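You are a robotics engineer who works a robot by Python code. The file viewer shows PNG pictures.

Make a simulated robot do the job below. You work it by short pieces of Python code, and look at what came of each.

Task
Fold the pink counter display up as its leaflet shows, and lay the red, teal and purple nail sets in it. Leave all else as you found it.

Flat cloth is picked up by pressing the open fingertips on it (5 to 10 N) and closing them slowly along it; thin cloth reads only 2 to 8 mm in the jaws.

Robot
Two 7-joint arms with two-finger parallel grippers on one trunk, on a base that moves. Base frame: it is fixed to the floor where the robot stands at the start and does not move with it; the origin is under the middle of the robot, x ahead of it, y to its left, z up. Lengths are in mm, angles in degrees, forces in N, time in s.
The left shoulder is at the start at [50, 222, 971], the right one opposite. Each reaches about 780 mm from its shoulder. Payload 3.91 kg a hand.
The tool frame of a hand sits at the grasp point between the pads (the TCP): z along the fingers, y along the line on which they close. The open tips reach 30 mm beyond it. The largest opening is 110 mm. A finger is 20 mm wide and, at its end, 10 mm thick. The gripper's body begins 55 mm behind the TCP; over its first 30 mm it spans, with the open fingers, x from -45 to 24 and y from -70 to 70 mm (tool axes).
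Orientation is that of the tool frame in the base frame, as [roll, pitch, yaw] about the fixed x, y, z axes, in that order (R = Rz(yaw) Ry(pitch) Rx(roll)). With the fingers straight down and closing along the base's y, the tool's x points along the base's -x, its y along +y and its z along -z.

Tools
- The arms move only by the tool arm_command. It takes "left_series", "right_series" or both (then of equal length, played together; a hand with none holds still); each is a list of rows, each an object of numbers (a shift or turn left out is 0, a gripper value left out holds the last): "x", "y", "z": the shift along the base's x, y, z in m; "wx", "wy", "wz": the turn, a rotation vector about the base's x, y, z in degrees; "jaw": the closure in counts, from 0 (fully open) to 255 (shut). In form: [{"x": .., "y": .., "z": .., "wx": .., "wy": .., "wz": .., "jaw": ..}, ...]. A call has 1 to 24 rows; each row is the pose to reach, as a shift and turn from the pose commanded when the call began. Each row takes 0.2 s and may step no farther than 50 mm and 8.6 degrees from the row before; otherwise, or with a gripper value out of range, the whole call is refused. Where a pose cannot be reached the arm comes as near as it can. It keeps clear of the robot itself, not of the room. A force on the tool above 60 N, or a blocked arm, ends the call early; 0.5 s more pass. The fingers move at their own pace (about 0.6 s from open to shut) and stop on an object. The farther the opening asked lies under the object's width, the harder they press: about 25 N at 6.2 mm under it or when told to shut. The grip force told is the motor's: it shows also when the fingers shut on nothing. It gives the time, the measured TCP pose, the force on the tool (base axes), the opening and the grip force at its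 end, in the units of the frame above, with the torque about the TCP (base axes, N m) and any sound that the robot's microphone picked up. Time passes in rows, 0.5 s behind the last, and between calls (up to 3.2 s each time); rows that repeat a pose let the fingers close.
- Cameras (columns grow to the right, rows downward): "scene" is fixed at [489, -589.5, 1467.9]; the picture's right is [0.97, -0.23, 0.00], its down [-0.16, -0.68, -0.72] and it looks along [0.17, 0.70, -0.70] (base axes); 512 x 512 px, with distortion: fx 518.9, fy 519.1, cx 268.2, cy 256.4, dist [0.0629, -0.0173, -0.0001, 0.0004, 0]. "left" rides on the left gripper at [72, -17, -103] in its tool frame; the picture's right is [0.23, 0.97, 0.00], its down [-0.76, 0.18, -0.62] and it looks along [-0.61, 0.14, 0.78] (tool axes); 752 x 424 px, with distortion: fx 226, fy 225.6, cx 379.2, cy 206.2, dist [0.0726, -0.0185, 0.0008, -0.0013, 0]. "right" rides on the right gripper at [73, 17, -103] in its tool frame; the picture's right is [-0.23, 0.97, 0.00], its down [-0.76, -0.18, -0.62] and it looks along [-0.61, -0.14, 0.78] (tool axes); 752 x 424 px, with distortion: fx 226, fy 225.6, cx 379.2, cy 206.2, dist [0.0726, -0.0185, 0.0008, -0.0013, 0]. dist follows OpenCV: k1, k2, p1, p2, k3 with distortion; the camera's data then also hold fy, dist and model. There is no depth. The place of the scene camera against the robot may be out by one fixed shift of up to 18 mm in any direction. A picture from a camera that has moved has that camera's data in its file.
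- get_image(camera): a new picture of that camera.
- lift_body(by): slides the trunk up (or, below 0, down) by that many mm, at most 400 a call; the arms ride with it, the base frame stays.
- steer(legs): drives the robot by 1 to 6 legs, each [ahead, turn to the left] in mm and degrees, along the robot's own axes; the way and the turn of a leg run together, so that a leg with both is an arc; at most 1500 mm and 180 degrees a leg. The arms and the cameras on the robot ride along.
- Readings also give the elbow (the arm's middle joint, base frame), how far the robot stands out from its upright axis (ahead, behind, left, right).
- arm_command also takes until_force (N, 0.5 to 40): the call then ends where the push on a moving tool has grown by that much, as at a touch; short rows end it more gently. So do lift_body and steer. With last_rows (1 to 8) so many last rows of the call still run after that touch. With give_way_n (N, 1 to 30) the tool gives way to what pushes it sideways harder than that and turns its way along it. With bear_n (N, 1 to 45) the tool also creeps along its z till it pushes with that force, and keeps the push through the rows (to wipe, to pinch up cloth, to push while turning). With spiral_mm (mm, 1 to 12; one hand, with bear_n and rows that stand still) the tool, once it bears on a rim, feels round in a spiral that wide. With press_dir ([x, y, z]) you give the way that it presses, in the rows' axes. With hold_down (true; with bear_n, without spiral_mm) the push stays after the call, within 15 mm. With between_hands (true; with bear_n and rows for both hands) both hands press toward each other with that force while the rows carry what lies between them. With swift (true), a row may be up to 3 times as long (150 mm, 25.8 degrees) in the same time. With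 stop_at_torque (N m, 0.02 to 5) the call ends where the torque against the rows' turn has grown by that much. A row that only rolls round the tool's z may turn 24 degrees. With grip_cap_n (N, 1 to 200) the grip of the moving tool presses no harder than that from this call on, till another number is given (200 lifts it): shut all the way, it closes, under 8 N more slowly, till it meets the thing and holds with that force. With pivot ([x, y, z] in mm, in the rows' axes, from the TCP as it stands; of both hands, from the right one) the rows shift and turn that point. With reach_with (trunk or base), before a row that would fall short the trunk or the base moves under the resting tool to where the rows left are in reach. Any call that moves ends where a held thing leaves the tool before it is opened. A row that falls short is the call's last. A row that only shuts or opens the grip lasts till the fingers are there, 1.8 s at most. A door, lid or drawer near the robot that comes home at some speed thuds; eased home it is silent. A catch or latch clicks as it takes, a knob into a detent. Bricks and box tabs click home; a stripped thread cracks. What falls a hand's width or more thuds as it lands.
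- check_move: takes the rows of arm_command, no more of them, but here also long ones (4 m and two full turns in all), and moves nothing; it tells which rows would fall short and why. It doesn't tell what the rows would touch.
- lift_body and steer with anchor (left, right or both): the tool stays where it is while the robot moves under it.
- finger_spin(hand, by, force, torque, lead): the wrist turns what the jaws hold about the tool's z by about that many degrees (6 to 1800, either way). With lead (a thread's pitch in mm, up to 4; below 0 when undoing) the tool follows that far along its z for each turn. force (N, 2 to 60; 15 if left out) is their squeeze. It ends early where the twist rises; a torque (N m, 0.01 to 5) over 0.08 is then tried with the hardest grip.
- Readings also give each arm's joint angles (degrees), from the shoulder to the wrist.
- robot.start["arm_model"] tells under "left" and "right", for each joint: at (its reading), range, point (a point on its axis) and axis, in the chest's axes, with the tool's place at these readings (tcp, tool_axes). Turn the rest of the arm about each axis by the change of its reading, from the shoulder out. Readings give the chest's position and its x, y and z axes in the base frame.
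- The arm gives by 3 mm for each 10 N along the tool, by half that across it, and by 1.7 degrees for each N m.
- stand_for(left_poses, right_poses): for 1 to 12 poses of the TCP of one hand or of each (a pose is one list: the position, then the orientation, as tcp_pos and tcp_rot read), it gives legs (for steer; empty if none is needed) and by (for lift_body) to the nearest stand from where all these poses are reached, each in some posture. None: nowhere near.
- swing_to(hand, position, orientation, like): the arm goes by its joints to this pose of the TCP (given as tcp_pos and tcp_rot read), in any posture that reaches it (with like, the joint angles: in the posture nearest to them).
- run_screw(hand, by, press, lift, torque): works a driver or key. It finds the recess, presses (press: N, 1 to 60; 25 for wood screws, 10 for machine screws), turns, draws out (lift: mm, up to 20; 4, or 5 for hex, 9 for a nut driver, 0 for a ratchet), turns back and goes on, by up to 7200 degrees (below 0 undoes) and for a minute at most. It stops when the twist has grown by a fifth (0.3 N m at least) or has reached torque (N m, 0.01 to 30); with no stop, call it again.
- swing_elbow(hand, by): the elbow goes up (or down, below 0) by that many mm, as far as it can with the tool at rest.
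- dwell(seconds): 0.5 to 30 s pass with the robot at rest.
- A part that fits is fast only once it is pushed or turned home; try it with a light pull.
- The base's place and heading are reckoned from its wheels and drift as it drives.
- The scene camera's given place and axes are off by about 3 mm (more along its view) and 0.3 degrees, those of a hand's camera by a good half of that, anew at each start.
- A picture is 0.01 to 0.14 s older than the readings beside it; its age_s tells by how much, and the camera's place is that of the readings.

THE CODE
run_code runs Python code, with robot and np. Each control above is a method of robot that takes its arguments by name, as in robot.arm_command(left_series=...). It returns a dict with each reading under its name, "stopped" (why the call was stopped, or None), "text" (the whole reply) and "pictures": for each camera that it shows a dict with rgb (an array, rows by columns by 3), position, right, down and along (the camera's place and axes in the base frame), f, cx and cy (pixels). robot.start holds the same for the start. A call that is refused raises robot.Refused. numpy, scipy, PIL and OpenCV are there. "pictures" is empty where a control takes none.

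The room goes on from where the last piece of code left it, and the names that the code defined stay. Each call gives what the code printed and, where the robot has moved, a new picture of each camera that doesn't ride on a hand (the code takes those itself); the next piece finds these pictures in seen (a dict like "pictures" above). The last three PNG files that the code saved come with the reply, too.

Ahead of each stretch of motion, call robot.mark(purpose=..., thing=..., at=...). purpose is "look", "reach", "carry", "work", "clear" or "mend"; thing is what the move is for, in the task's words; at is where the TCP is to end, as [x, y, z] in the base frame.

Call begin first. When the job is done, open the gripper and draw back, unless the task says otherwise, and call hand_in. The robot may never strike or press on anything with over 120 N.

Request:
begin()

```text
The code runs in /workdir/runs/start0.
time: 0.0
left_tcp_pos: [355.5, 304.5, 947.6]
left_tcp_rot: [180.0, 0.1, 179.9]
left_force: [0.3, -0.5, -0.6]
left_torque: [0.02, 0.01, -0.03]
left_grip_width: 110.0
left_grasp_force: 0.0
left_joint angles: [-14.9, 124.8, 30.6, 112.8, -54.5, 87.4, -144.1]
left_elbow: [111.8, 461.7, 1138.3]
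right_tcp_pos: [340.6, -25.9, 1018.5]
right_tcp_rot: [-180.0, -0.1, 180.0]
right_force: [-0.2, 0.5, -0.8]
right_torque: [0.04, 0.0, 0.0]
right_grip_width: 110.0
right_grasp_force: 0.0
right_joint angles: [111.4, 15.9, -68.2, 95.5, -64.6, 113.7, -90.8]
right_elbow: [319.3, -283.9, 1084.8]
trunk travel left (down, up): [-213.0, 269.0]
robot x, y, heading: [-2.4, 0.0, 0.1]
stands out: [403.0, 293.0, 536.0, 349.0]
chest position: [-0.3, -1.1, 972.1]
chest axes: [[1.0, 0.0, 0.0], [0.0, 1.0, 0.0], [0.0, 0.0, 1.0]]
at 0 s; pictures: scene
```

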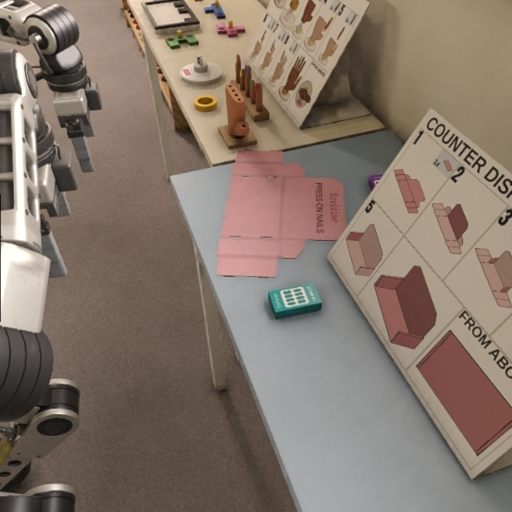

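```python
from PIL import Image
import cv2, json
print(robot.start.keys())
print({k:v for k,v in robot.start.items() if k not in('pictures','text')})
def save(p,name,s=1):
    im=Image.fromarray(p['rgb']); 
    if s!=1: im=im.resize((int(im.width*s),int(im.height*s)),Image.LANCZOS)
    im.save(name)
P={}
for c in ['scene','left','right']:
    r=robot.get_image(camera=c)
    p=r['pictures'][c]; P[c]=p
    print({k:v for k,v in p.items() if k!='rgb'})
    save(p,c+'.png',2)
```

```text
dict_keys(['stopped', 'text', 'time', 'left_tcp_pos', 'left_tcp_rot', 'left_force', 'left_torque', 'left_grip_width', 'left_grasp_force', 'left_joint angles', 'left_elbow', 'right_tcp_pos', 'right_tcp_rot', 'right_force', 'right_torque', 'right_grip_width', 'right_grasp_force', 'right_joint angles', 'right_elbow', 'trunk travel left (down, up)', 'robot x, y, heading', 'stands out', 'chest position', 'chest axes', 'pictures', 'arm_model'])
{'stopped': None, 'time': 0.0, 'left_tcp_pos': [355.5, 304.5, 947.6], 'left_tcp_rot': [180.0, 0.1, 179.9], 'left_force': [0.3, -0.5, -0.6], 'left_torque': [0.02, 0.01, -0.03], 'left_grip_width': 110.0, 'left_grasp_force': 0.0, 'left_joint angles': [-14.9, 124.8, 30.6, 112.8, -54.5, 87.4, -144.1], 'left_elbow': [111.8, 461.7, 1138.3], 'right_tcp_pos': [340.6, -25.9, 1018.5], 'right_tcp_rot': [-180.0, -0.1, 180.0], 'right_force': [-0.2, 0.5, -0.8], 'right_torque': [0.04, 0.0, 0.0], 'right_grip_width': 110.0, 'right_grasp_force': 0.0, 'right_joint angles': [111.4, 15.9, -68.2, 95.5, -64.6, 113.7, -90.8], 'right_elbow': [319.3, -283.9, 1084.8], 'trunk travel left (down, up)': [-213.0, 269.0], 'robot x, y, heading': [-2.4, 0.0, 0.1], 'stands out': [403.0, 293.0, 536.0, 349.0], 'chest position': [-0.3, -1.1, 972.1], 'chest axes': [[1.0, 0.0, 0.0], [0.0, 1.0, 0.0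], [0.0, 0.0, 1.0]], 'arm_model': {'left': {'at': [-14.91, 124.77, 30.62, 112.83, -54.55, 87.41, -144.05], 'range': [[-66.0, 170.0], [-23.0, 147.0], [-147.0, 147.0], [2.0, 144.0], [-164.0, 164.0], [-115.0, 115.0], [-172.0, 172.0]], 'point': [[50.0, 157.8, 0.0], [50.0, 222.2, 0.0], [63.1, 295.6, 49.2], [112.5, 460.9, 167.7], [197.0, 419.7, 175.1], [355.4, 304.9, 166.2], [355.3, 304.8, 111.2]], 'axis': [[0.0, -1.0, 0.0], [0.9663, 0.0, -0.2573], [-0.1468, -0.8214, -0.5511], [0.3103, 0.4908, -0.8142], [-0.8087, 0.5865, 0.0454], [0.5871, 0.8095, -0.0008], [0.0006, 0.0005, 1.0]], 'slides': [False, False, False, False, False, False, False], 'tcp': [355.2, 304.8, -23.8], 'tool_axes': [[-1.0, 0.0, 0.0006], [0.0, 1.0, -0.0005], [-0.0006, -0.0005, -1.0]]}, 'right': {'at': [111.44, 15.89, -68.2, 95.54, -64.64, 113.7, -90.83], 'range': [[-66.0, 170.0], [-23.0, 147.0], [-147.0, 147.0], [2.0, 144.0], [-164.0, 164.0], [-115.0, 115.0], [-172.0, 172.0]], 'point': [[50.0, -157.8, 0.0], [50.0, -222.2, 0.0], [129.9, -246.7, 31.4], [318.4, -285.9, 113.4], [337.8, -205.3, 158.3], [340.5, -26.0, 237.2], [340.5, -26.0, 182.2]], 'axis': [[0.0, -1.0, 0.0], [0.3655, 0.0, -0.9308], [0.8952, -0.2739, 0.3515], [-0.434, -0.3572, 0.8271], [0.0141, 0.9152, 0.4027], [-0.9999, 0.0155, -0.0001], [0.0001, 0.0008, -1.0]], 'slides': [False, False, False, False, False, False, False], 'tcp': [340.5, -25.9, 47.2], 'tool_axes': [[-1.0, 0.0011, -0.0001], [0.0011, 1.0, 0.0008], [0.0001, 0.0008, -1.0]]}}}
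{'position': array([ 489. , -589.5, 1467.9]), 'right': array([ 0.9732, -0.23  ,  0.    ]), 'down': array([-0.1601, -0.6777, -0.7177]), 'along': array([ 0.165 ,  0.6984, -0.6964]), 'f': 518.9, 'cx': 268.2, 'cy': 256.4, 'fy': 519.1, 'dist': array([ 0.0629, -0.0173, -0.0001,  0.0004,  0.    ]), 'model': 'radial', 'age_s': 0.099}
{'position': array([ 281.9,  287.7, 1051.8]), 'right': array([-0.2276,  0.9738, -0.0011]), 'down': array([0.7615, 0.1787, 0.6231]), 'along': array([ 0.6068,  0.1411, -0.7822]), 'f': 226.0, 'cx': 379.2, 'cy': 206.2, 'fy': 225.6, 'dist': array([ 0.0726, -0.0185,  0.0008, -0.0013,  0.    ]), 'model': 'radial', 'age_s': 0.126}
{'position': array([ 269.5,   -8.6, 1122.2]), 'right': array([0.2297, 0.9733, 0.0011]), 'down': array([ 0.7611, -0.1803,  0.623 ]), 'along': array([ 0.6066, -0.1423, -0.7822]), 'f': 226.0, 'cx': 379.2, 'cy': 206.2, 'fy': 225.6, 'dist': array([ 0.0726, -0.0185,  0.0008, -0.0013,  0.    ]), 'model': 'radial', 'age_s': 0.125}
at 0 s; pictures: scene.png, left.png, right.png
```

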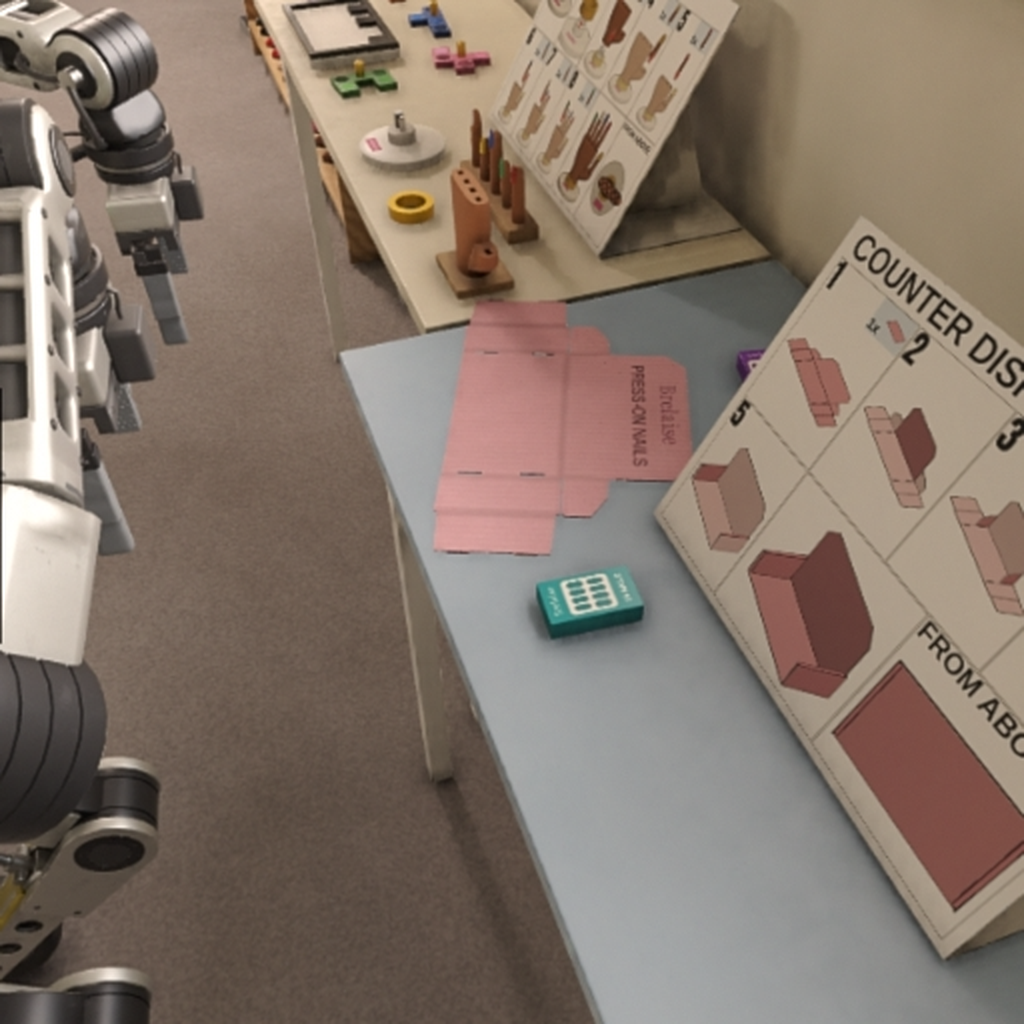

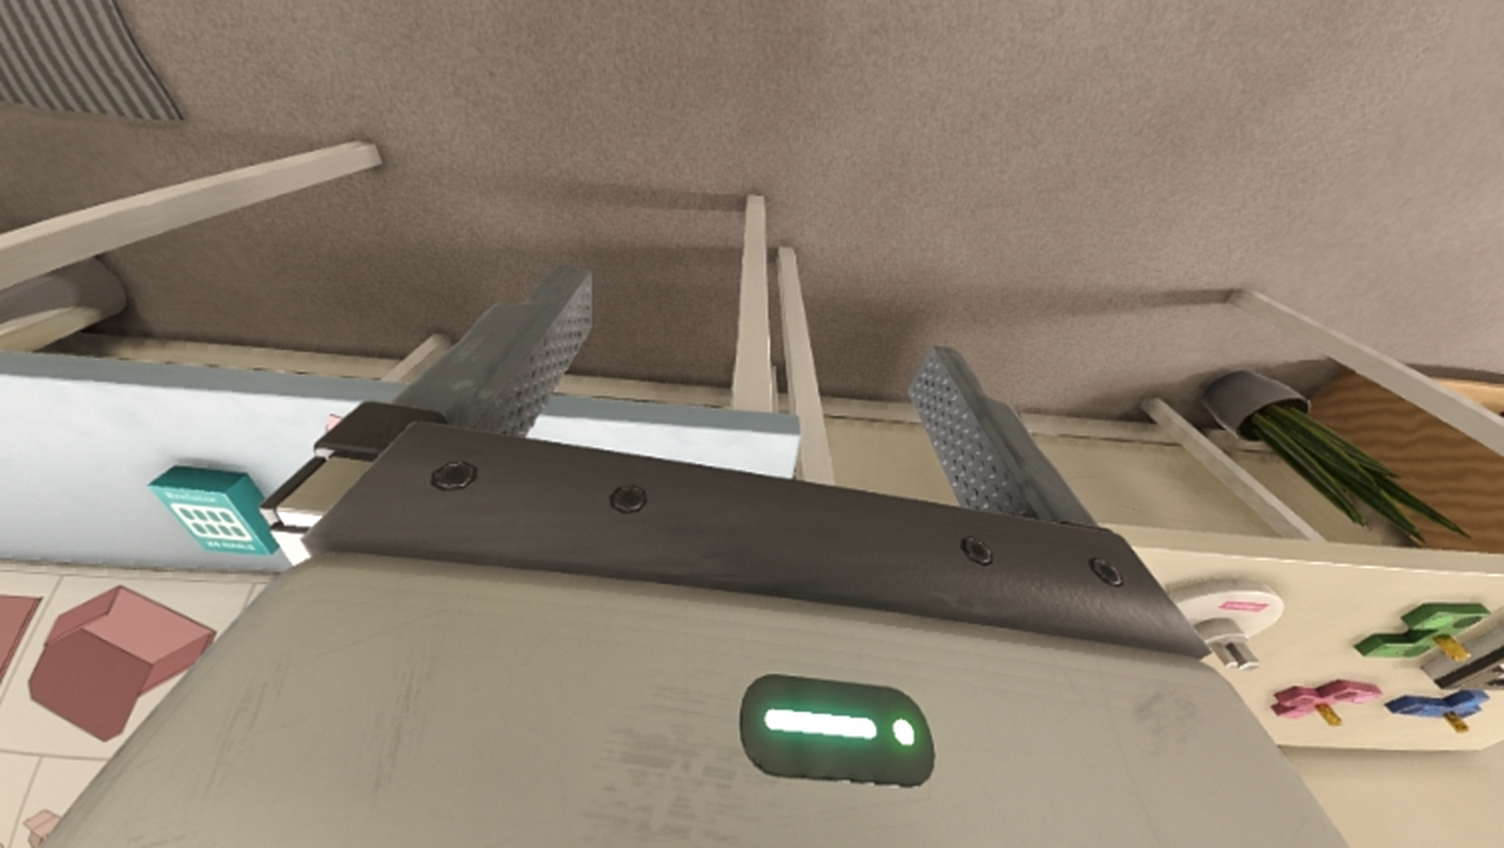

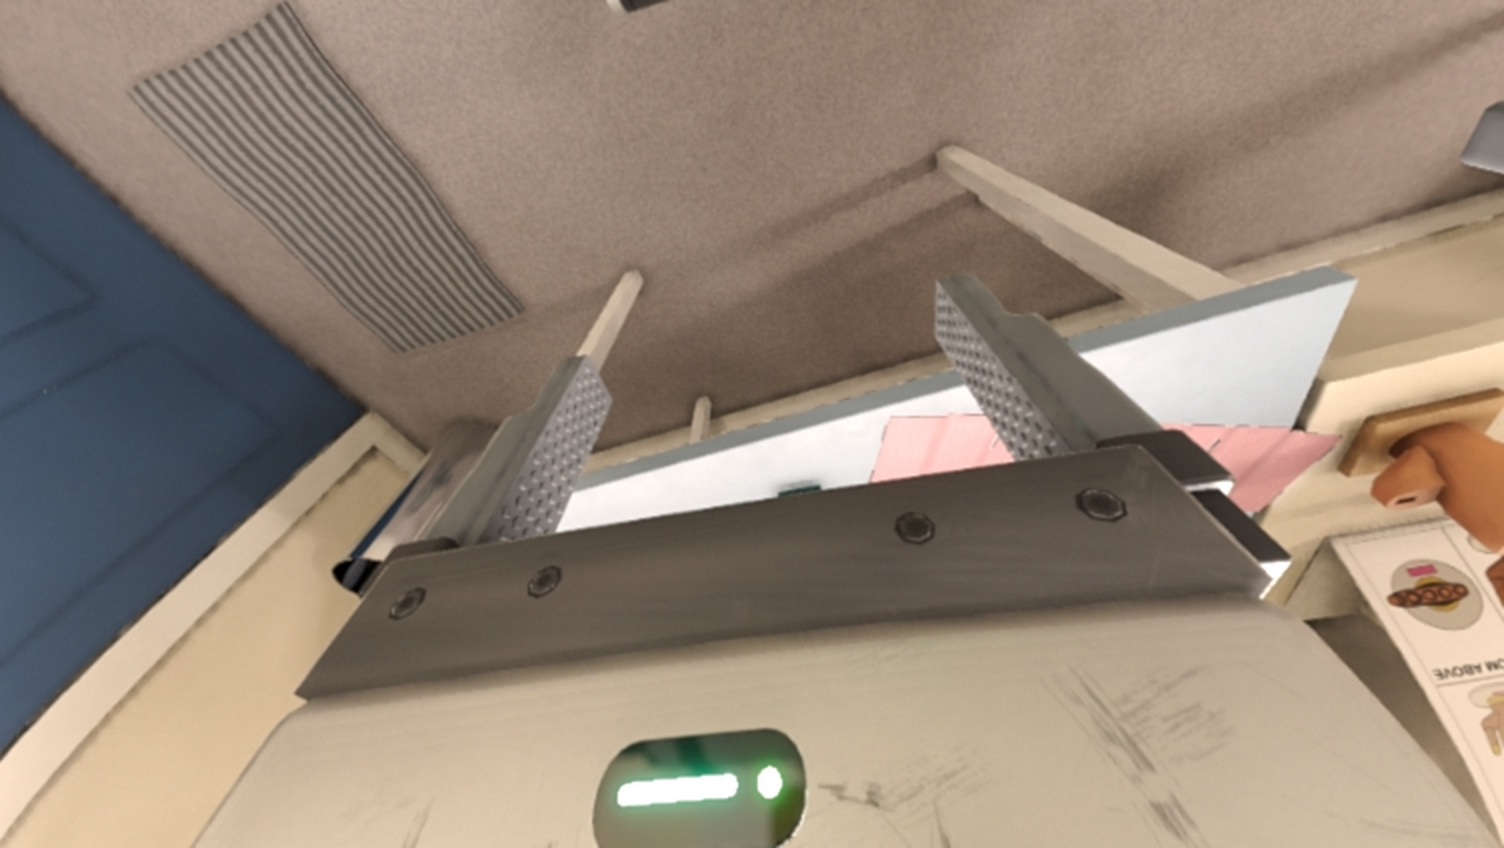

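```python
def avg(c,n=6):
    a=[]
    for i in range(n):
        p=robot.get_image(camera=c)['pictures'][c]; a.append(p['rgb'].astype(float))
    p=dict(p); p['rgb']=np.clip(np.mean(a,0),0,255).astype(np.uint8); return p
def crop(p,box,s,name):
    im=Image.fromarray(p['rgb']).crop(box); im=im.resize((int(im.width*s),int(im.height*s)),Image.BICUBIC); im.save(name)
S0=avg('scene',8)
crop(S0,(200,135,400,335),6,'a.png')
crop(S0,(320,100,512,360),5,'b.png')
crop(S0,(340,250,512,490),5,'c.png')
```

```text
at 0 s; pictures: a.png, b.png, c.png
```

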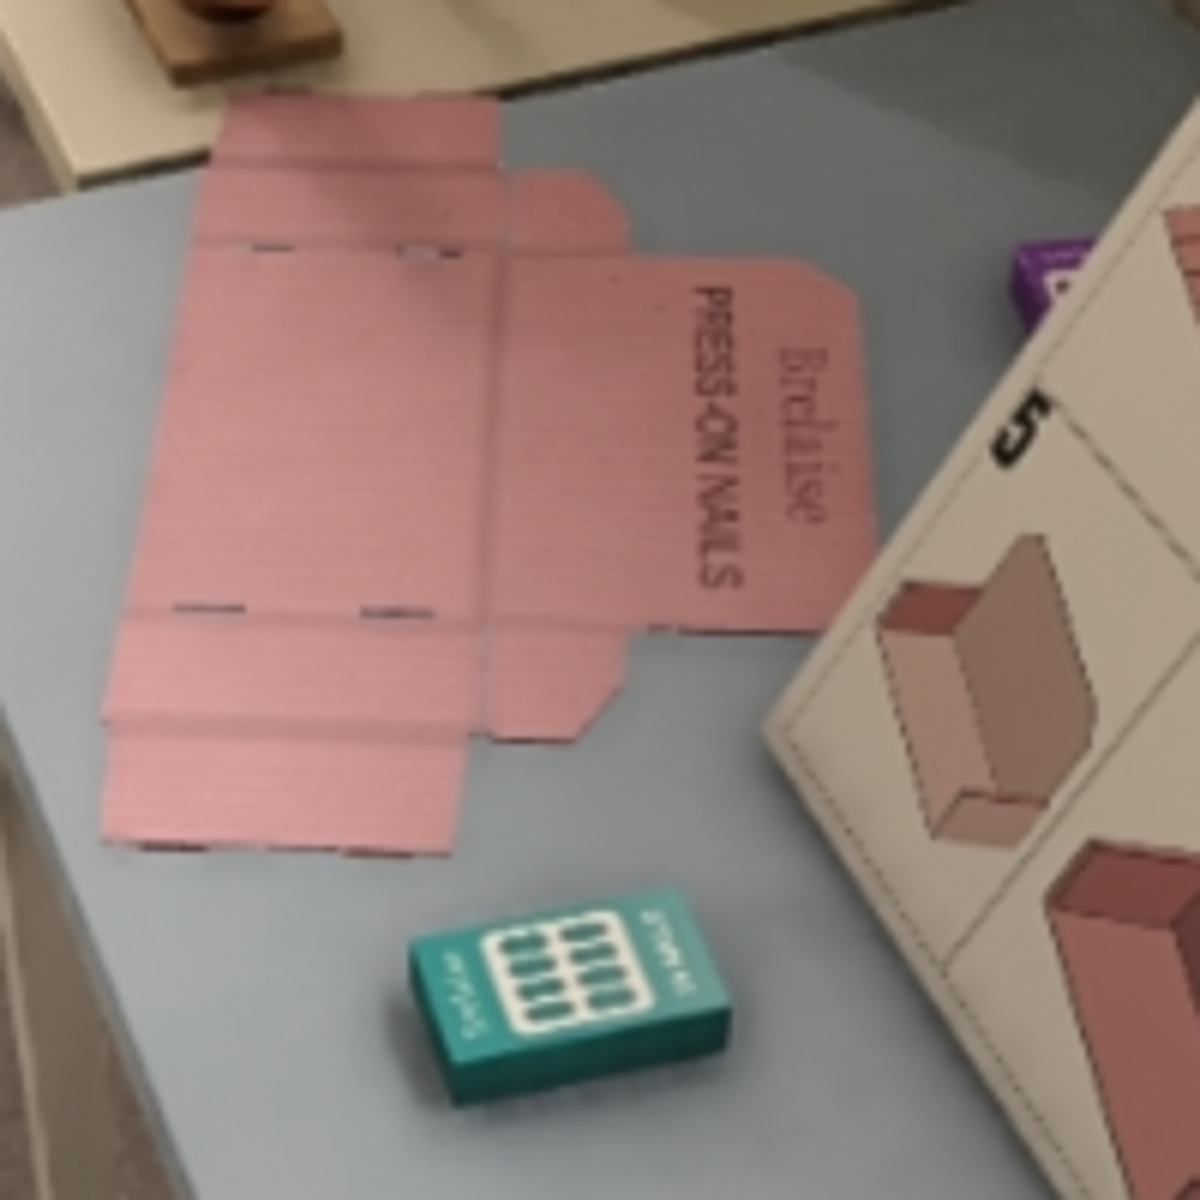

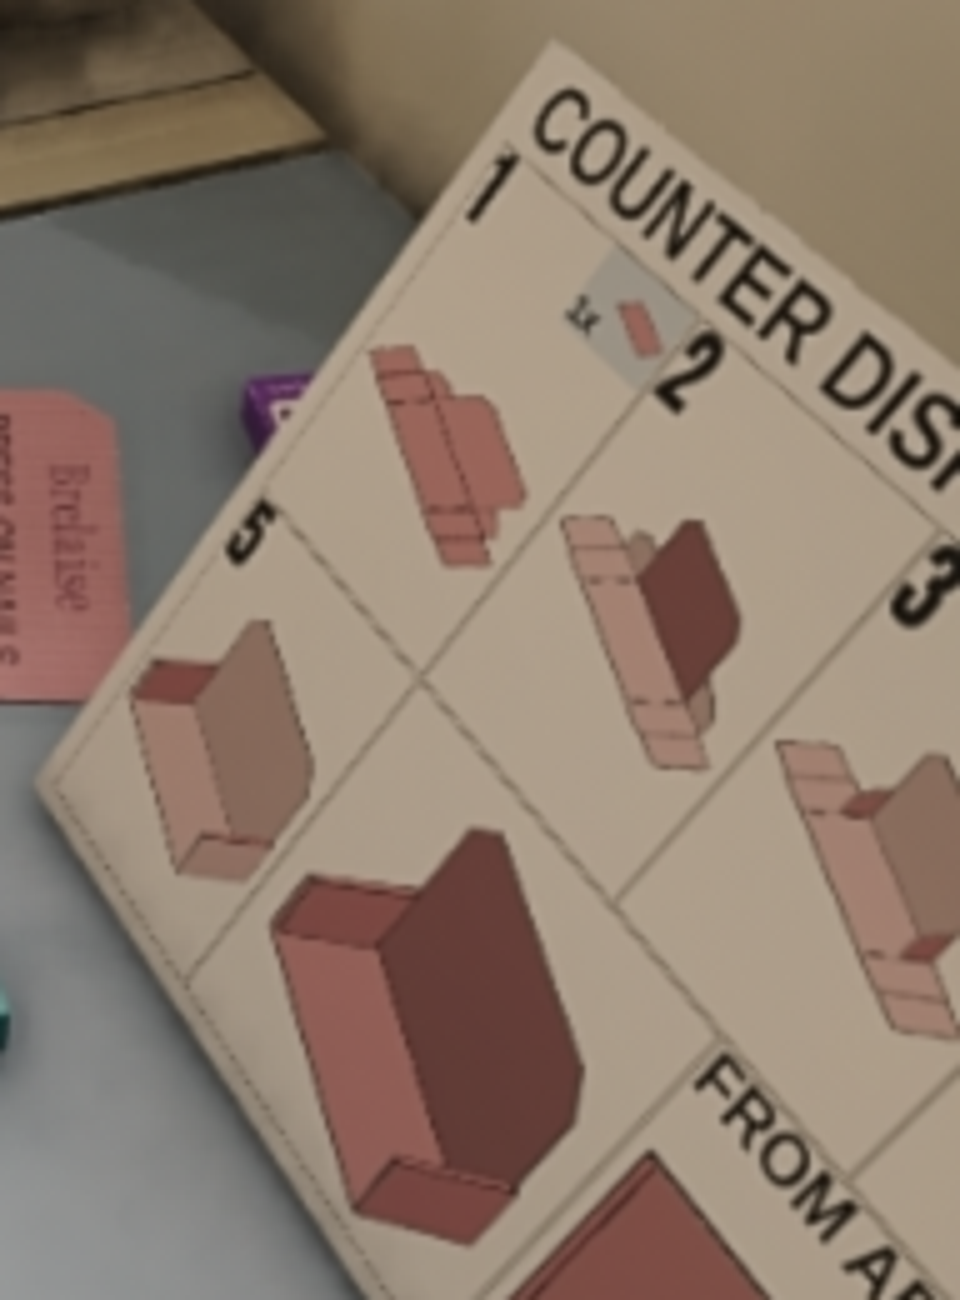

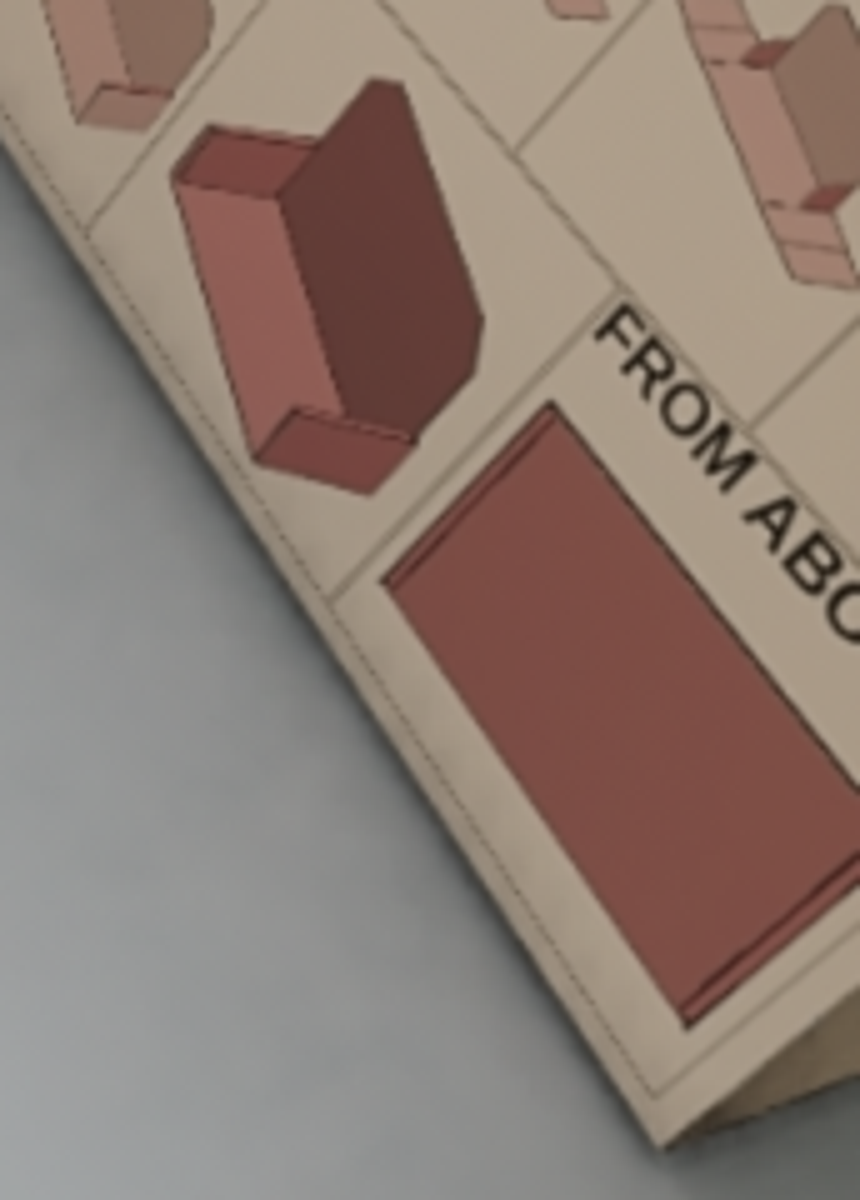

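```python
from scipy.spatial.transform import Rotation as Rot
def K(p): return np.array([[p['f'],0,p['cx']],[0,p['fy'],p['cy']],[0,0,1]])
def Rc(p): return np.array([p['right'],p['down'],p['along']])
def ray(p,u,v):
    x=cv2.undistortPointsIter(np.array([[[u,v]]],float),K(p),np.array(p['dist']),None,None,(3,50,1e-9))[0,0] if hasattr(cv2,'undistortPointsIter') else cv2.undistortPoints(np.array([[[u,v]]],float),K(p),np.array(p['dist']))[0,0]
    d=Rc(p).T@np.array([x[0],x[1],1]); return np.array(p['position'],float),d/np.linalg.norm(d)
def onz(p,u,v,z):
    o,d=ray(p,u,v); return o+d*(z-o[2])/d[2]
def proj(p,X):
    X=np.atleast_2d(np.array(X,float)); c=(X-p['position'])@Rc(p).T
    x=c[:,0]/c[:,2]; y=c[:,1]/c[:,2]; k1,k2,p1,p2,k3=p['dist']; r2=x*x+y*y
    f=1+k1*r2+k2*r2*r2+k3*r2**3
    xd=x*f+2*p1*x*y+p2*(r2+2*x*x); yd=y*f+p1*(r2+2*y*y)+2*p2*x*y
    uv=np.stack([xd*p['f']+p['cx'],yd*p['fy']+p['cy']],1)
    uv[(c[:,2]<=0)|(r2>4.2)]=-1000
    return uv
def tri(obs):
    A=np.zeros((3,3));b=np.zeros(3);rs=[]
    for p,u,v in obs:
        o,d=ray(p,u,v);M=np.eye(3)-np.outer(d,d);A+=M;b+=M@o;rs.append((o,M))
    X=np.linalg.solve(A,b); return X.round(1),[round(np.linalg.norm(M@(X-o)),1) for o,M in rs]
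def ortho(p,z,x0,x1,y0,y1,s,name=None,grid=50):
    # picture: up=+x, left=+y
    xs=np.arange(x1,x0,-1/s); ys=np.arange(y1,y0,-1/s)
    Y,X=np.meshgrid(ys,xs); uv=proj(p,np.stack([X.ravel(),Y.ravel(),np.full(X.size,z)],1)).astype(np.float32)
    im=cv2.remap(p['rgb'],uv[:,0].reshape(X.shape),uv[:,1].reshape(X.shape),cv2.INTER_CUBIC)
    if grid:
        ov=im.copy()
        for x in range(int(np.ceil(x0/grid))*grid,int(x1)+1,grid):
            r=int((x1-x)*s); cv2.line(ov,(0,r),(im.shape[1],r),(255,255,0),1); cv2.putText(im,str(x),(2,r-2),0,0.45,(255,255,0),1);cv2.putText(ov,str(x),(2,r-2),0,0.45,(255,255,0),1)
        for y in range(int(np.ceil(y0/grid))*grid,int(y1)+1,grid):
            c=int((y1-y)*s); cv2.line(ov,(c,0),(c,im.shape[0]),(255,255,0),1); cv2.putText(im,str(y),(c+2,12),0,0.45,(255,255,0),1);cv2.putText(ov,str(y),(c+2,12),0,0.45,(255,255,0),1)
        im=cv2.addWeighted(im,0.75,ov,0.25,0)
    if name: Image.fromarray(im).save(name)
    return im
L0=avg('left');R0=avg('right')
print(tri([(S0,170,176.5),(R0,678,139.5),(L0,400,217.5)]))
print('blank FR',tri([(S0,200+102/6-.5,135+843/6-.5),(R0,445,208)]))
print('blank FL',tri([(S0,200+228/6-.5,135+93/6-.5),(R0,671,218)]))
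print('teal top',tri([(S0,200+452/6-.5,135+1065/6-.5),(L0,74.5,243)]))
print('teal top',tri([(S0,200+412/6-.5,135+940/6-.5),(L0,112,246)]))
```

```text
(array([495.6, 368.8, 800.5]), [np.float64(2.5), np.float64(3.0), np.float64(3.8)])
blank FR (array([545.7,  47.9, 806.9]), [np.float64(0.6), np.float64(0.6)])
blank FL (array([656.4, 425.2, 809.3]), [np.float64(2.3), np.float64(2.3)])
teal top (array([622.7, -68.2, 820.2]), [np.float64(0.7), np.float64(0.7)])
teal top (array([621.3, -23.2, 820.2]), [np.float64(2.2), np.float64(2.2)])
at 0 s; pictures: none, as the robot has not moved
```

```python
ortho(S0,805,450,1150,-250,500,1.8,'a.png');
ortho(S0,805,400,1300,-800,700,0.8,'b.png');
```

```text
at 0 s; pictures: a.png, b.png
```

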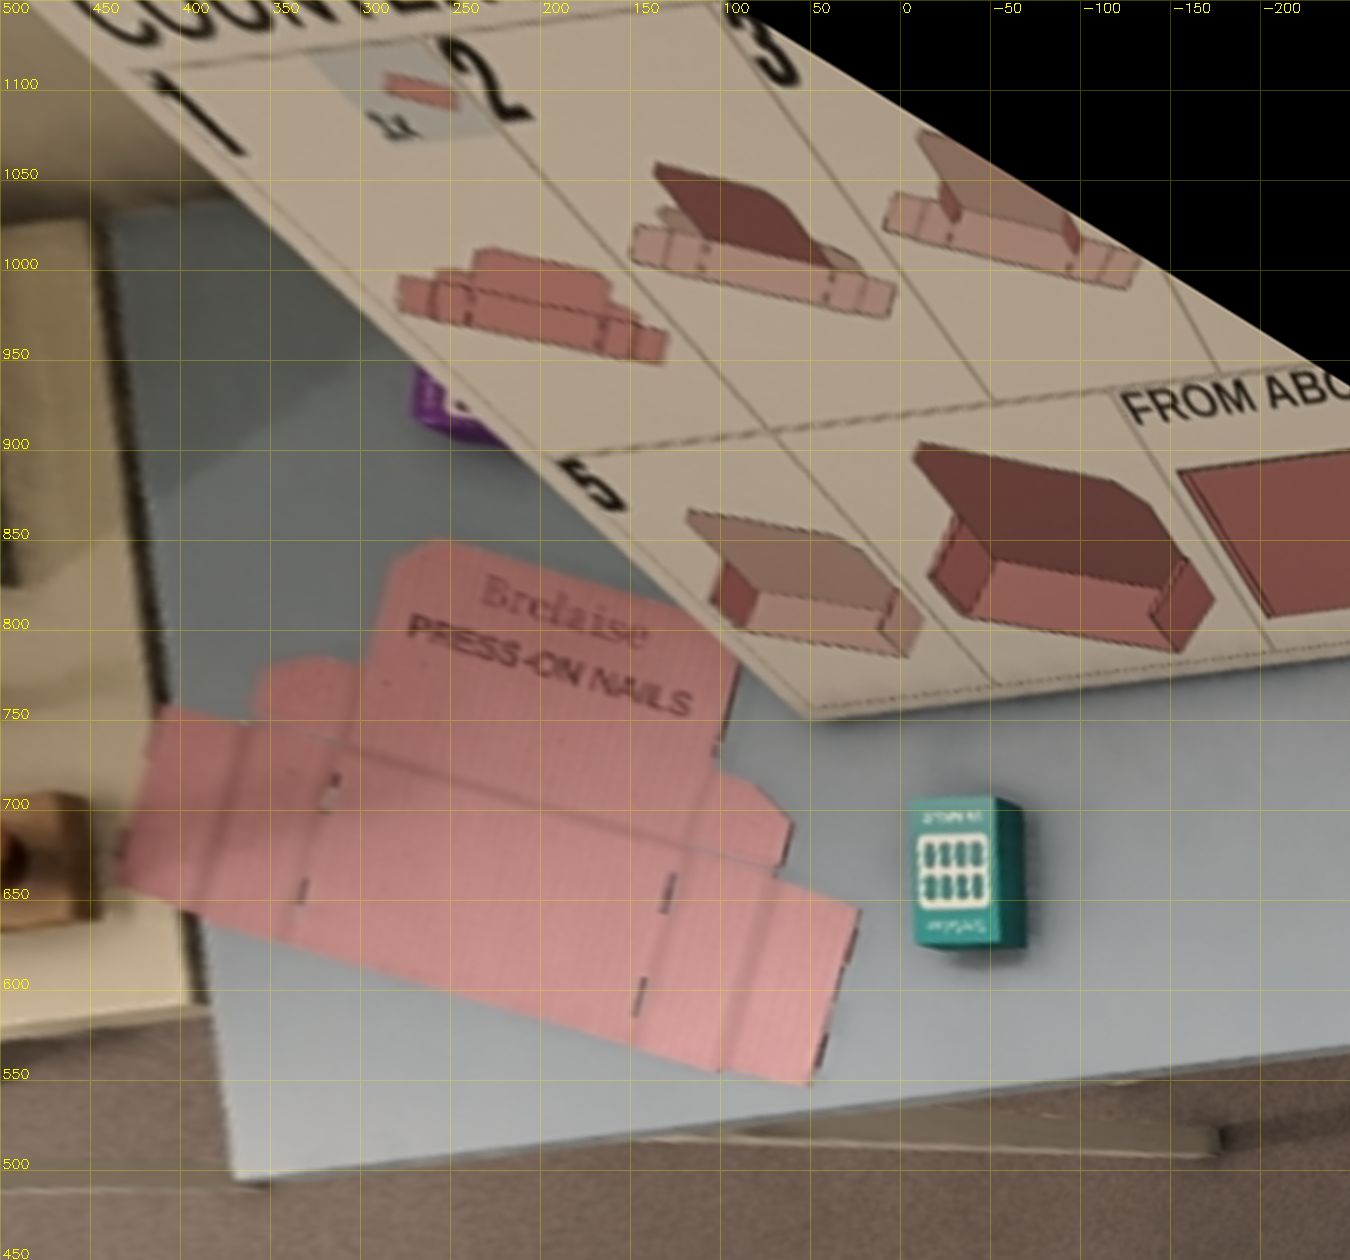

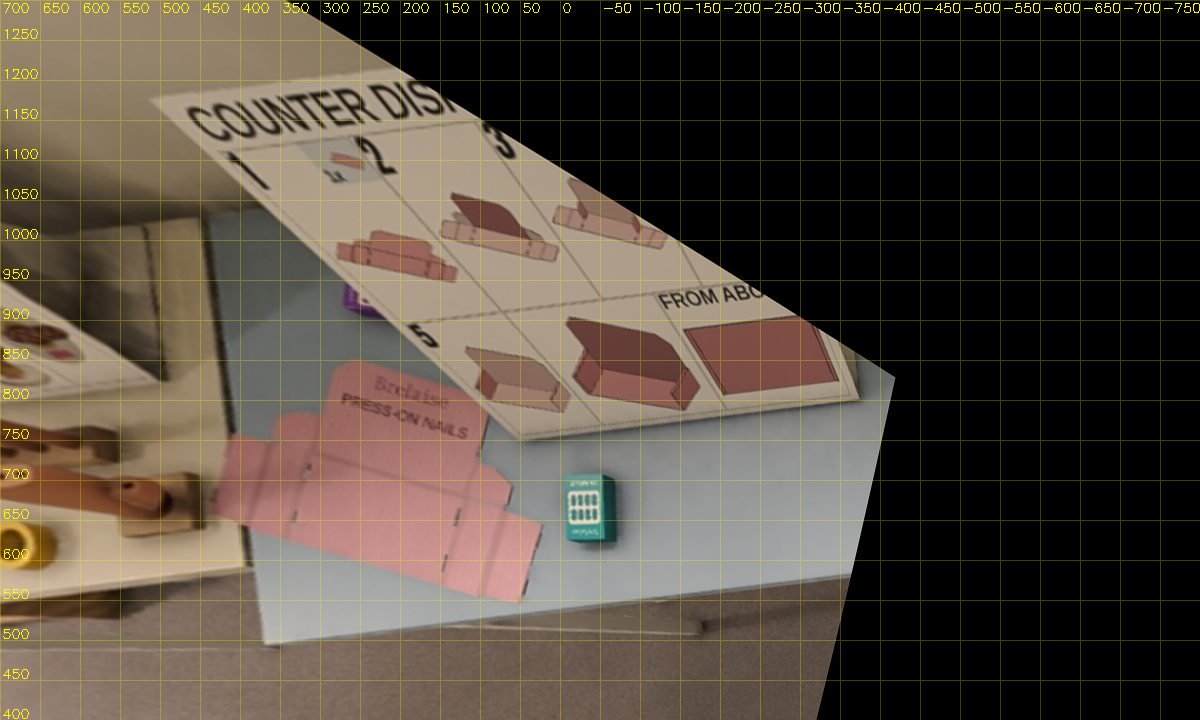

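```python
print('leg foot',tri([(S0,220,389),(R0,472,75),(L0,378,99)]), onz(S0,220,389,0),onz(R0,472,75,0),onz(L0,378,99,0))
print('leg2',onz(L0,393,125,0),'right leg',onz(L0,186,76,0),onz(R0,316,137,0))
for z in (0,200,400,600): print(z,onz(R0,317,3,z).round(),onz(R0,420,0,z).round(),onz(L0,200,0,z).round(),onz(L0,300,0,z).round())
for uv in [(79,400),(55,425),(75,495),(80,511)]:
    o,d=ray(S0,*uv); print(uv,[ (o+d*(y-o[1])/d[1]).round() for y in (-100,-50,0,50)])
print('beige corner',tri([(S0,213,166),(R0,662,190)]))
print('wood base corner',tri([(S0,229,148.5),(R0,671,237)]))
print('wood thumb',tri([(S0,243,130),(R0,703,249)]))
for z in (850,900,950):print(onz(S0,234,88,z))
AM=robot.start['arm_model']
def fk(side,q):
    m=AM[side]; R=np.eye(3); t=np.zeros(3); pts=[]
    for i in range(7):
        p=np.array(m['point'][i]); a=np.array(m['axis'][i]); a=a/np.linalg.norm(a)
        pts.append(R@p+t)
        Ri=Rot.from_rotvec(a*np.radians(q[i]-m['at'][i])).as_matrix()
        t=R@(p-Ri@p)+t; R=R@Ri
    return R@np.array(m['tcp'])+t, R@np.array(m['tool_axes']).T, pts
print(fk('left',AM['left']['at'])[:2])
```

```text
leg foot (array([541.8, 344.1, -33.4]), [np.float64(5.7), np.float64(2.6), np.float64(7.0)]) [546.19817149 324.56718951   0.        ] [534.50710404 336.52779149   0.        ] [527.71880881 339.13424054   0.        ]
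leg2 [618.06595245 430.52271956   0.        ] right leg [ 631.76728702 -410.75271417    0.        ] [ 630.34195765 -420.29664313    0.        ]
0 [ 176. -214.    0.] [253. 148.   0.] [ 378. -301.    0.] [297.  19.   0.]
200 [ 193. -178.  200.] [256. 120. 200.] [ 360. -189.  200.] [294.  70. 200.]
400 [ 210. -141.  400.] [259.  92. 400.] [342. -77. 400.] [291. 121. 400.]
600 [ 226. -104.  600.] [262.  64. 600.] [323.  35. 600.] [288. 172. 600.]
(79, 400) [array([ 300., -100.,  735.]), array([281., -50., 660.]), array([262.,   0., 585.]), array([243.,  50., 510.])]
(55, 425) [array([ 250., -100.,  679.]), array([226., -50., 599.]), array([202.,   0., 518.]), array([177.,  50., 437.])]
(75, 495) [array([ 219., -100.,  420.]), array([191., -50., 313.]), array([164.,   0., 206.]), array([136.,  50.,  99.])]
(80, 511) [array([ 211., -100.,  346.]), array([182., -50., 231.]), array([154.,   0., 116.]), array([126.,  50.,   2.])]
beige corner (array([593.4, 391.4, 799.7]), [np.float64(0.8), np.float64(0.8)])
wood base corner (array([627.5, 360.6, 863.8]), [np.float64(3.1), np.float64(3.1)])
wood thumb (array([670.6, 423.9, 864.3]), [np.float64(1.8), np.float64(1.8)])
[692.03785337 648.49126482 850.        ]
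[675.60818405 548.31394933 900.        ]
[659.17851474 448.13663384 950.        ]
(array([355.2, 304.8, -23.8]), array([[-1.e+00,  0.e+00, -6.e-04],
       [ 0.e+00,  1.e+00, -5.e-04],
       [ 6.e-04, -5.e-04, -1.e+00]]))
at 0 s; pictures: none, as the robot has not moved
```

```python
from scipy.optimize import least_squares
def Rz(a): return Rot.from_euler('z',a,degrees=True).as_matrix()
def Ry(a): return Rot.from_euler('y',a,degrees=True).as_matrix()
def Rx(a): return Rot.from_euler('x',a,degrees=True).as_matrix()
RD=np.diag([-1.,1,-1])
def rpy2R(r): return Rot.from_euler('xyz',r,degrees=True).as_matrix()
def R2rpy(R): return Rot.from_matrix(R).as_euler('xyz',degrees=True)
def ik(side,p,R,q0,base):
    # base=(x,y,z chest,heading)
    Rb=Rz(base[3]); pc=Rb.T@(np.array(p)-np.array(base[:3])); Rcn=Rb.T@R
    rg=np.array(AM[side]['range']); mid=rg.mean(1); half=(rg[:,1]-rg[:,0])/2
    def f(q):
        a,b,_=fk(side,q); return np.r_[(a-pc),200*Rot.from_matrix(b@Rcn.T).as_rotvec(),1.0*((q-mid)/half)**5,0.002*(q-q0)]
    s=least_squares(f,np.clip(q0,rg[:,0]+1,rg[:,1]-1),bounds=(rg[:,0],rg[:,1]))
    q=s.x; return q,np.linalg.norm(s.fun[:6]),np.min(np.minimum(q-rg[:,0],rg[:,1]-q)),fk(side,q)[2][3]
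C=np.array([612,190,800.]);yaw=3
def tp(u,v,w,R): 
    R=Rz(yaw)@R; return C+Rz(yaw)@np.array([u,v,w])-30*R[:,2],R
poses={'R hold':('right',tp(-35,-40,0,Ry(-35)@RD)),'L header':('left',tp(127,30,0,RD)),'L header up':('left',tp(0,40,95,RD)),'L ear':('left',tp(70,140,15,RD)),
'L flap':('left',tp(0,145,0,RD)),'L roll':('left',tp(-5,20,52,RD)),'R flap':('right',tp(-20,-145,0,RD)),'R roll':('right',tp(-5,-20,52,RD)),'L purple':('left',(np.array([900,220,830]),Ry(-35)@RD))}
for base in [(200,165,1100,3),(240,165,1100,3),(240,165,1170,3),(240,165,1230,3)]:
    print(base)
    for k,(s,(p,R)) in poses.items():
        q,e,m,el=ik(s,p,R,np.array(AM[s]['at']),base); print('  ',k,q.round(),round(e,1),round(m),el.round())
```

```text
(200, 165, 1100, 3)
   R hold [  92.   15. -119.  127. -138.   84.  -57.] 0.0 17 [ 342. -283.    1.]
   L header [ -66.  147.   50.  102.  -76.   41. -121.] 131.4 0 [291. 371.  93.]
   L header up [ -66.  147.   66.  113.  -75.   64. -106.] 51.4 0 [290. 369.  98.]
   L ear [ -66.  147.   47.  100.  -73.   52. -125.] 38.0 0 [291. 372.  92.]
   L flap [ -66.  147.   45.  111.  -80.   52. -114.] 14.9 0 [291. 373.  92.]
   L roll [ -66.  147.   60.  116.  -79.   54. -104.] 74.5 0 [291. 370.  96.]
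   R flap [  85.   41. -100.  112.  -98.   79. -108.] 0.0 32 [ 286. -403.  -23.]
   R roll [  95.   17. -102.   98.  -86.   79. -100.] 0.0 36 [ 339. -292.   23.]
   L purple [ -66.  147.   46.   96. -114.   23. -104.] 193.8 0 [291. 372.  92.]
(240, 165, 1100, 3)
   R hold [  94.    9. -122.  132. -137.   87.  -47.] 0.0 12 [ 346. -253.   13.]
   L header [ -66.  147.   50.  106.  -78.   43. -116.] 113.5 0 [291. 371.  93.]
   L header up [ -66.  147.   68.  119.  -77.   66. -100.] 41.2 0 [290. 369.  99.]
   L ear [ -66.  147.   47.  105.  -76.   54. -119.] 20.5 0 [291. 372.  92.]
   L flap [ -66.  147.   45.  118.  -85.   53. -105.] 3.0 0 [291. 373.  92.]
   L roll [-66. 147.  61. 122. -81.  56. -98.] 65.2 0 [291. 370.  97.]
   R flap [  85.   43. -101.  121. -101.   80. -101.] 0.0 23 [ 278. -413.  -24.]
   R roll [  96.   18. -102.  107.  -87.   79.  -92.] 0.0 36 [ 338. -296.   27.]
   L purple [ -66.  147.   46.   99. -117.   25. -100.] 170.3 0 [291. 372.  92.]
(240, 165, 1170, 3)
   R hold [  82.    9. -128.  124. -149.   86.  -47.] 0.0 15 [ 342. -252.  -52.]
   L header [ -66.  147.   42.  109.  -82.   33. -115.] 146.2 0 [291. 373.  91.]
   L header up [-66. 147.  56. 121. -83.  52. -99.] 60.9 0 [291. 370.  95.]
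   L ear [ -66.  147.   36.  109.  -81.   39. -117.] 55.0 0 [291. 374.  89.]
   L flap [ -66.  147.   32.  119.  -92.   37. -104.] 41.9 0 [290. 375.  88.]
   L roll [-66. 147.  49. 123. -88.  43. -97.] 91.4 0 [291. 372.  93.]
   R flap [  72.   42. -100.  115. -112.   76. -103.] 0.0 29 [ 272. -406.  -75.]
   R roll [  84.   18. -102.  104.  -99.   78.  -92.] 0.0 37 [ 337. -294.  -34.]
   L purple [ -66.  147.   40.  101. -124.   21.  -92.] 206.6 0 [291. 374.  90.]
(240, 165, 1230, 3)
   R hold [  74.    8. -132.  114. -156.   82.  -47.] 0.0 8 [ 331. -247.  -96.]
   L header [ -66.  147.   36.  110.  -85.   26. -113.] 181.1 0 [290. 375.  89.]
   L header up [-66. 147.  46. 122. -90.  41. -98.] 86.7 0 [291. 372.  92.]
   L ear [ -66.  147.   28.  110.  -85.   28. -115.] 93.4 0 [290. 376.  88.]
   L flap [ -66.  147.   24.  119.  -98.   26. -101.] 84.0 0 [290. 377.  87.]
   L roll [-66. 147.  41. 124. -94.  34. -95.] 122.2 0 [291. 373.  91.]
   R flap [  64.   39. -100.  108. -119.   72. -105.] 0.0 36 [ 266. -396. -110.]
   R roll [  74.   17. -102.   99. -108.   76.  -94.] 0.0 39 [ 328. -290.  -83.]
   L purple [ -66.  147.   36.  102. -131.   18.  -85.] 242.8 0 [290. 375.  89.]
at 0 s; pictures: none, as the robot has not moved
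```

```python
ST=dict(robot.start)
def upd(r,show=True):
    ST.update({k:v for k,v in r.items() if k!='pictures'})
    if show: print(r['text'])
    return r
q,e,m,el=ik('left',[395,170,1010],Ry(-15)@RD,np.array([85,45,-100,112,-98,79,-108.]),(0,0,1142,0)); print(q.round(),e,m,el)
robot.mark(purpose='reach',thing='pink counter display',at=[395,170,1010])
upd(robot.lift_body(by=170),False)
upd(robot.swing_to(hand='left',position=[395,170,1010],orientation=[float(a) for a in R2rpy(Ry(-15)@RD)],like=[float(a) for a in q]))
L1=avg('left',3);R1=avg('right',3)
def hs(p,name,s=2,box=(0,0,752,424)):
    im=Image.fromarray(p['rgb']).crop(box); im=im.resize((int(im.width*s),int(im.height*s)),Image.BICUBIC); im.save(name)
hs(L1,'a.png');hs(R1,'b.png')
```

```text
[ 110.   51. -101.  125.  -92.   82. -105.] 0.0013720572919888002 18.724331884558012 [243.70425104 439.58675772  65.05027784]
time: 7.0
left_tcp_pos: [394.6, 170.0, 1010.8]
left_tcp_rot: [-179.9, 14.9, 180.0]
left_force: [-0.5, -0.3, -0.4]
left_torque: [0.02, 0.01, -0.03]
left_grip_width: 110.0
left_grasp_force: 0.1
left_joint angles: [106.6, 51.0, -97.3, 125.2, -92.5, 84.4, -105.6]
left_elbow: [245.6, 442.7, 1195.8]
right_tcp_pos: [340.4, -25.5, 1187.2]
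right_tcp_rot: [-180.0, -0.1, 180.0]
right_force: [0.4, -0.4, 1.0]
right_torque: [0.0, 0.0, 0.02]
right_grip_width: 110.0
right_grasp_force: 0.1
right_joint angles: [111.6, 15.9, -68.3, 95.4, -64.5, 113.7, -90.9]
right_elbow: [317.8, -284.6, 1252.4]
trunk travel left (down, up): [-383.0, 99.0]
robot x, y, heading: [-2.4, 0.0, 0.1]
stands out: [423.0, 293.0, 502.0, 350.0]
chest position: [-0.1, -0.5, 1139.8]
chest axes: [[1.0, 0.0, 0.0001], [0.0, 1.0, 0.0003], [-0.0001, -0.0003, 1.0]]
at 7 s; pictures: scene, a.png, b.png
```

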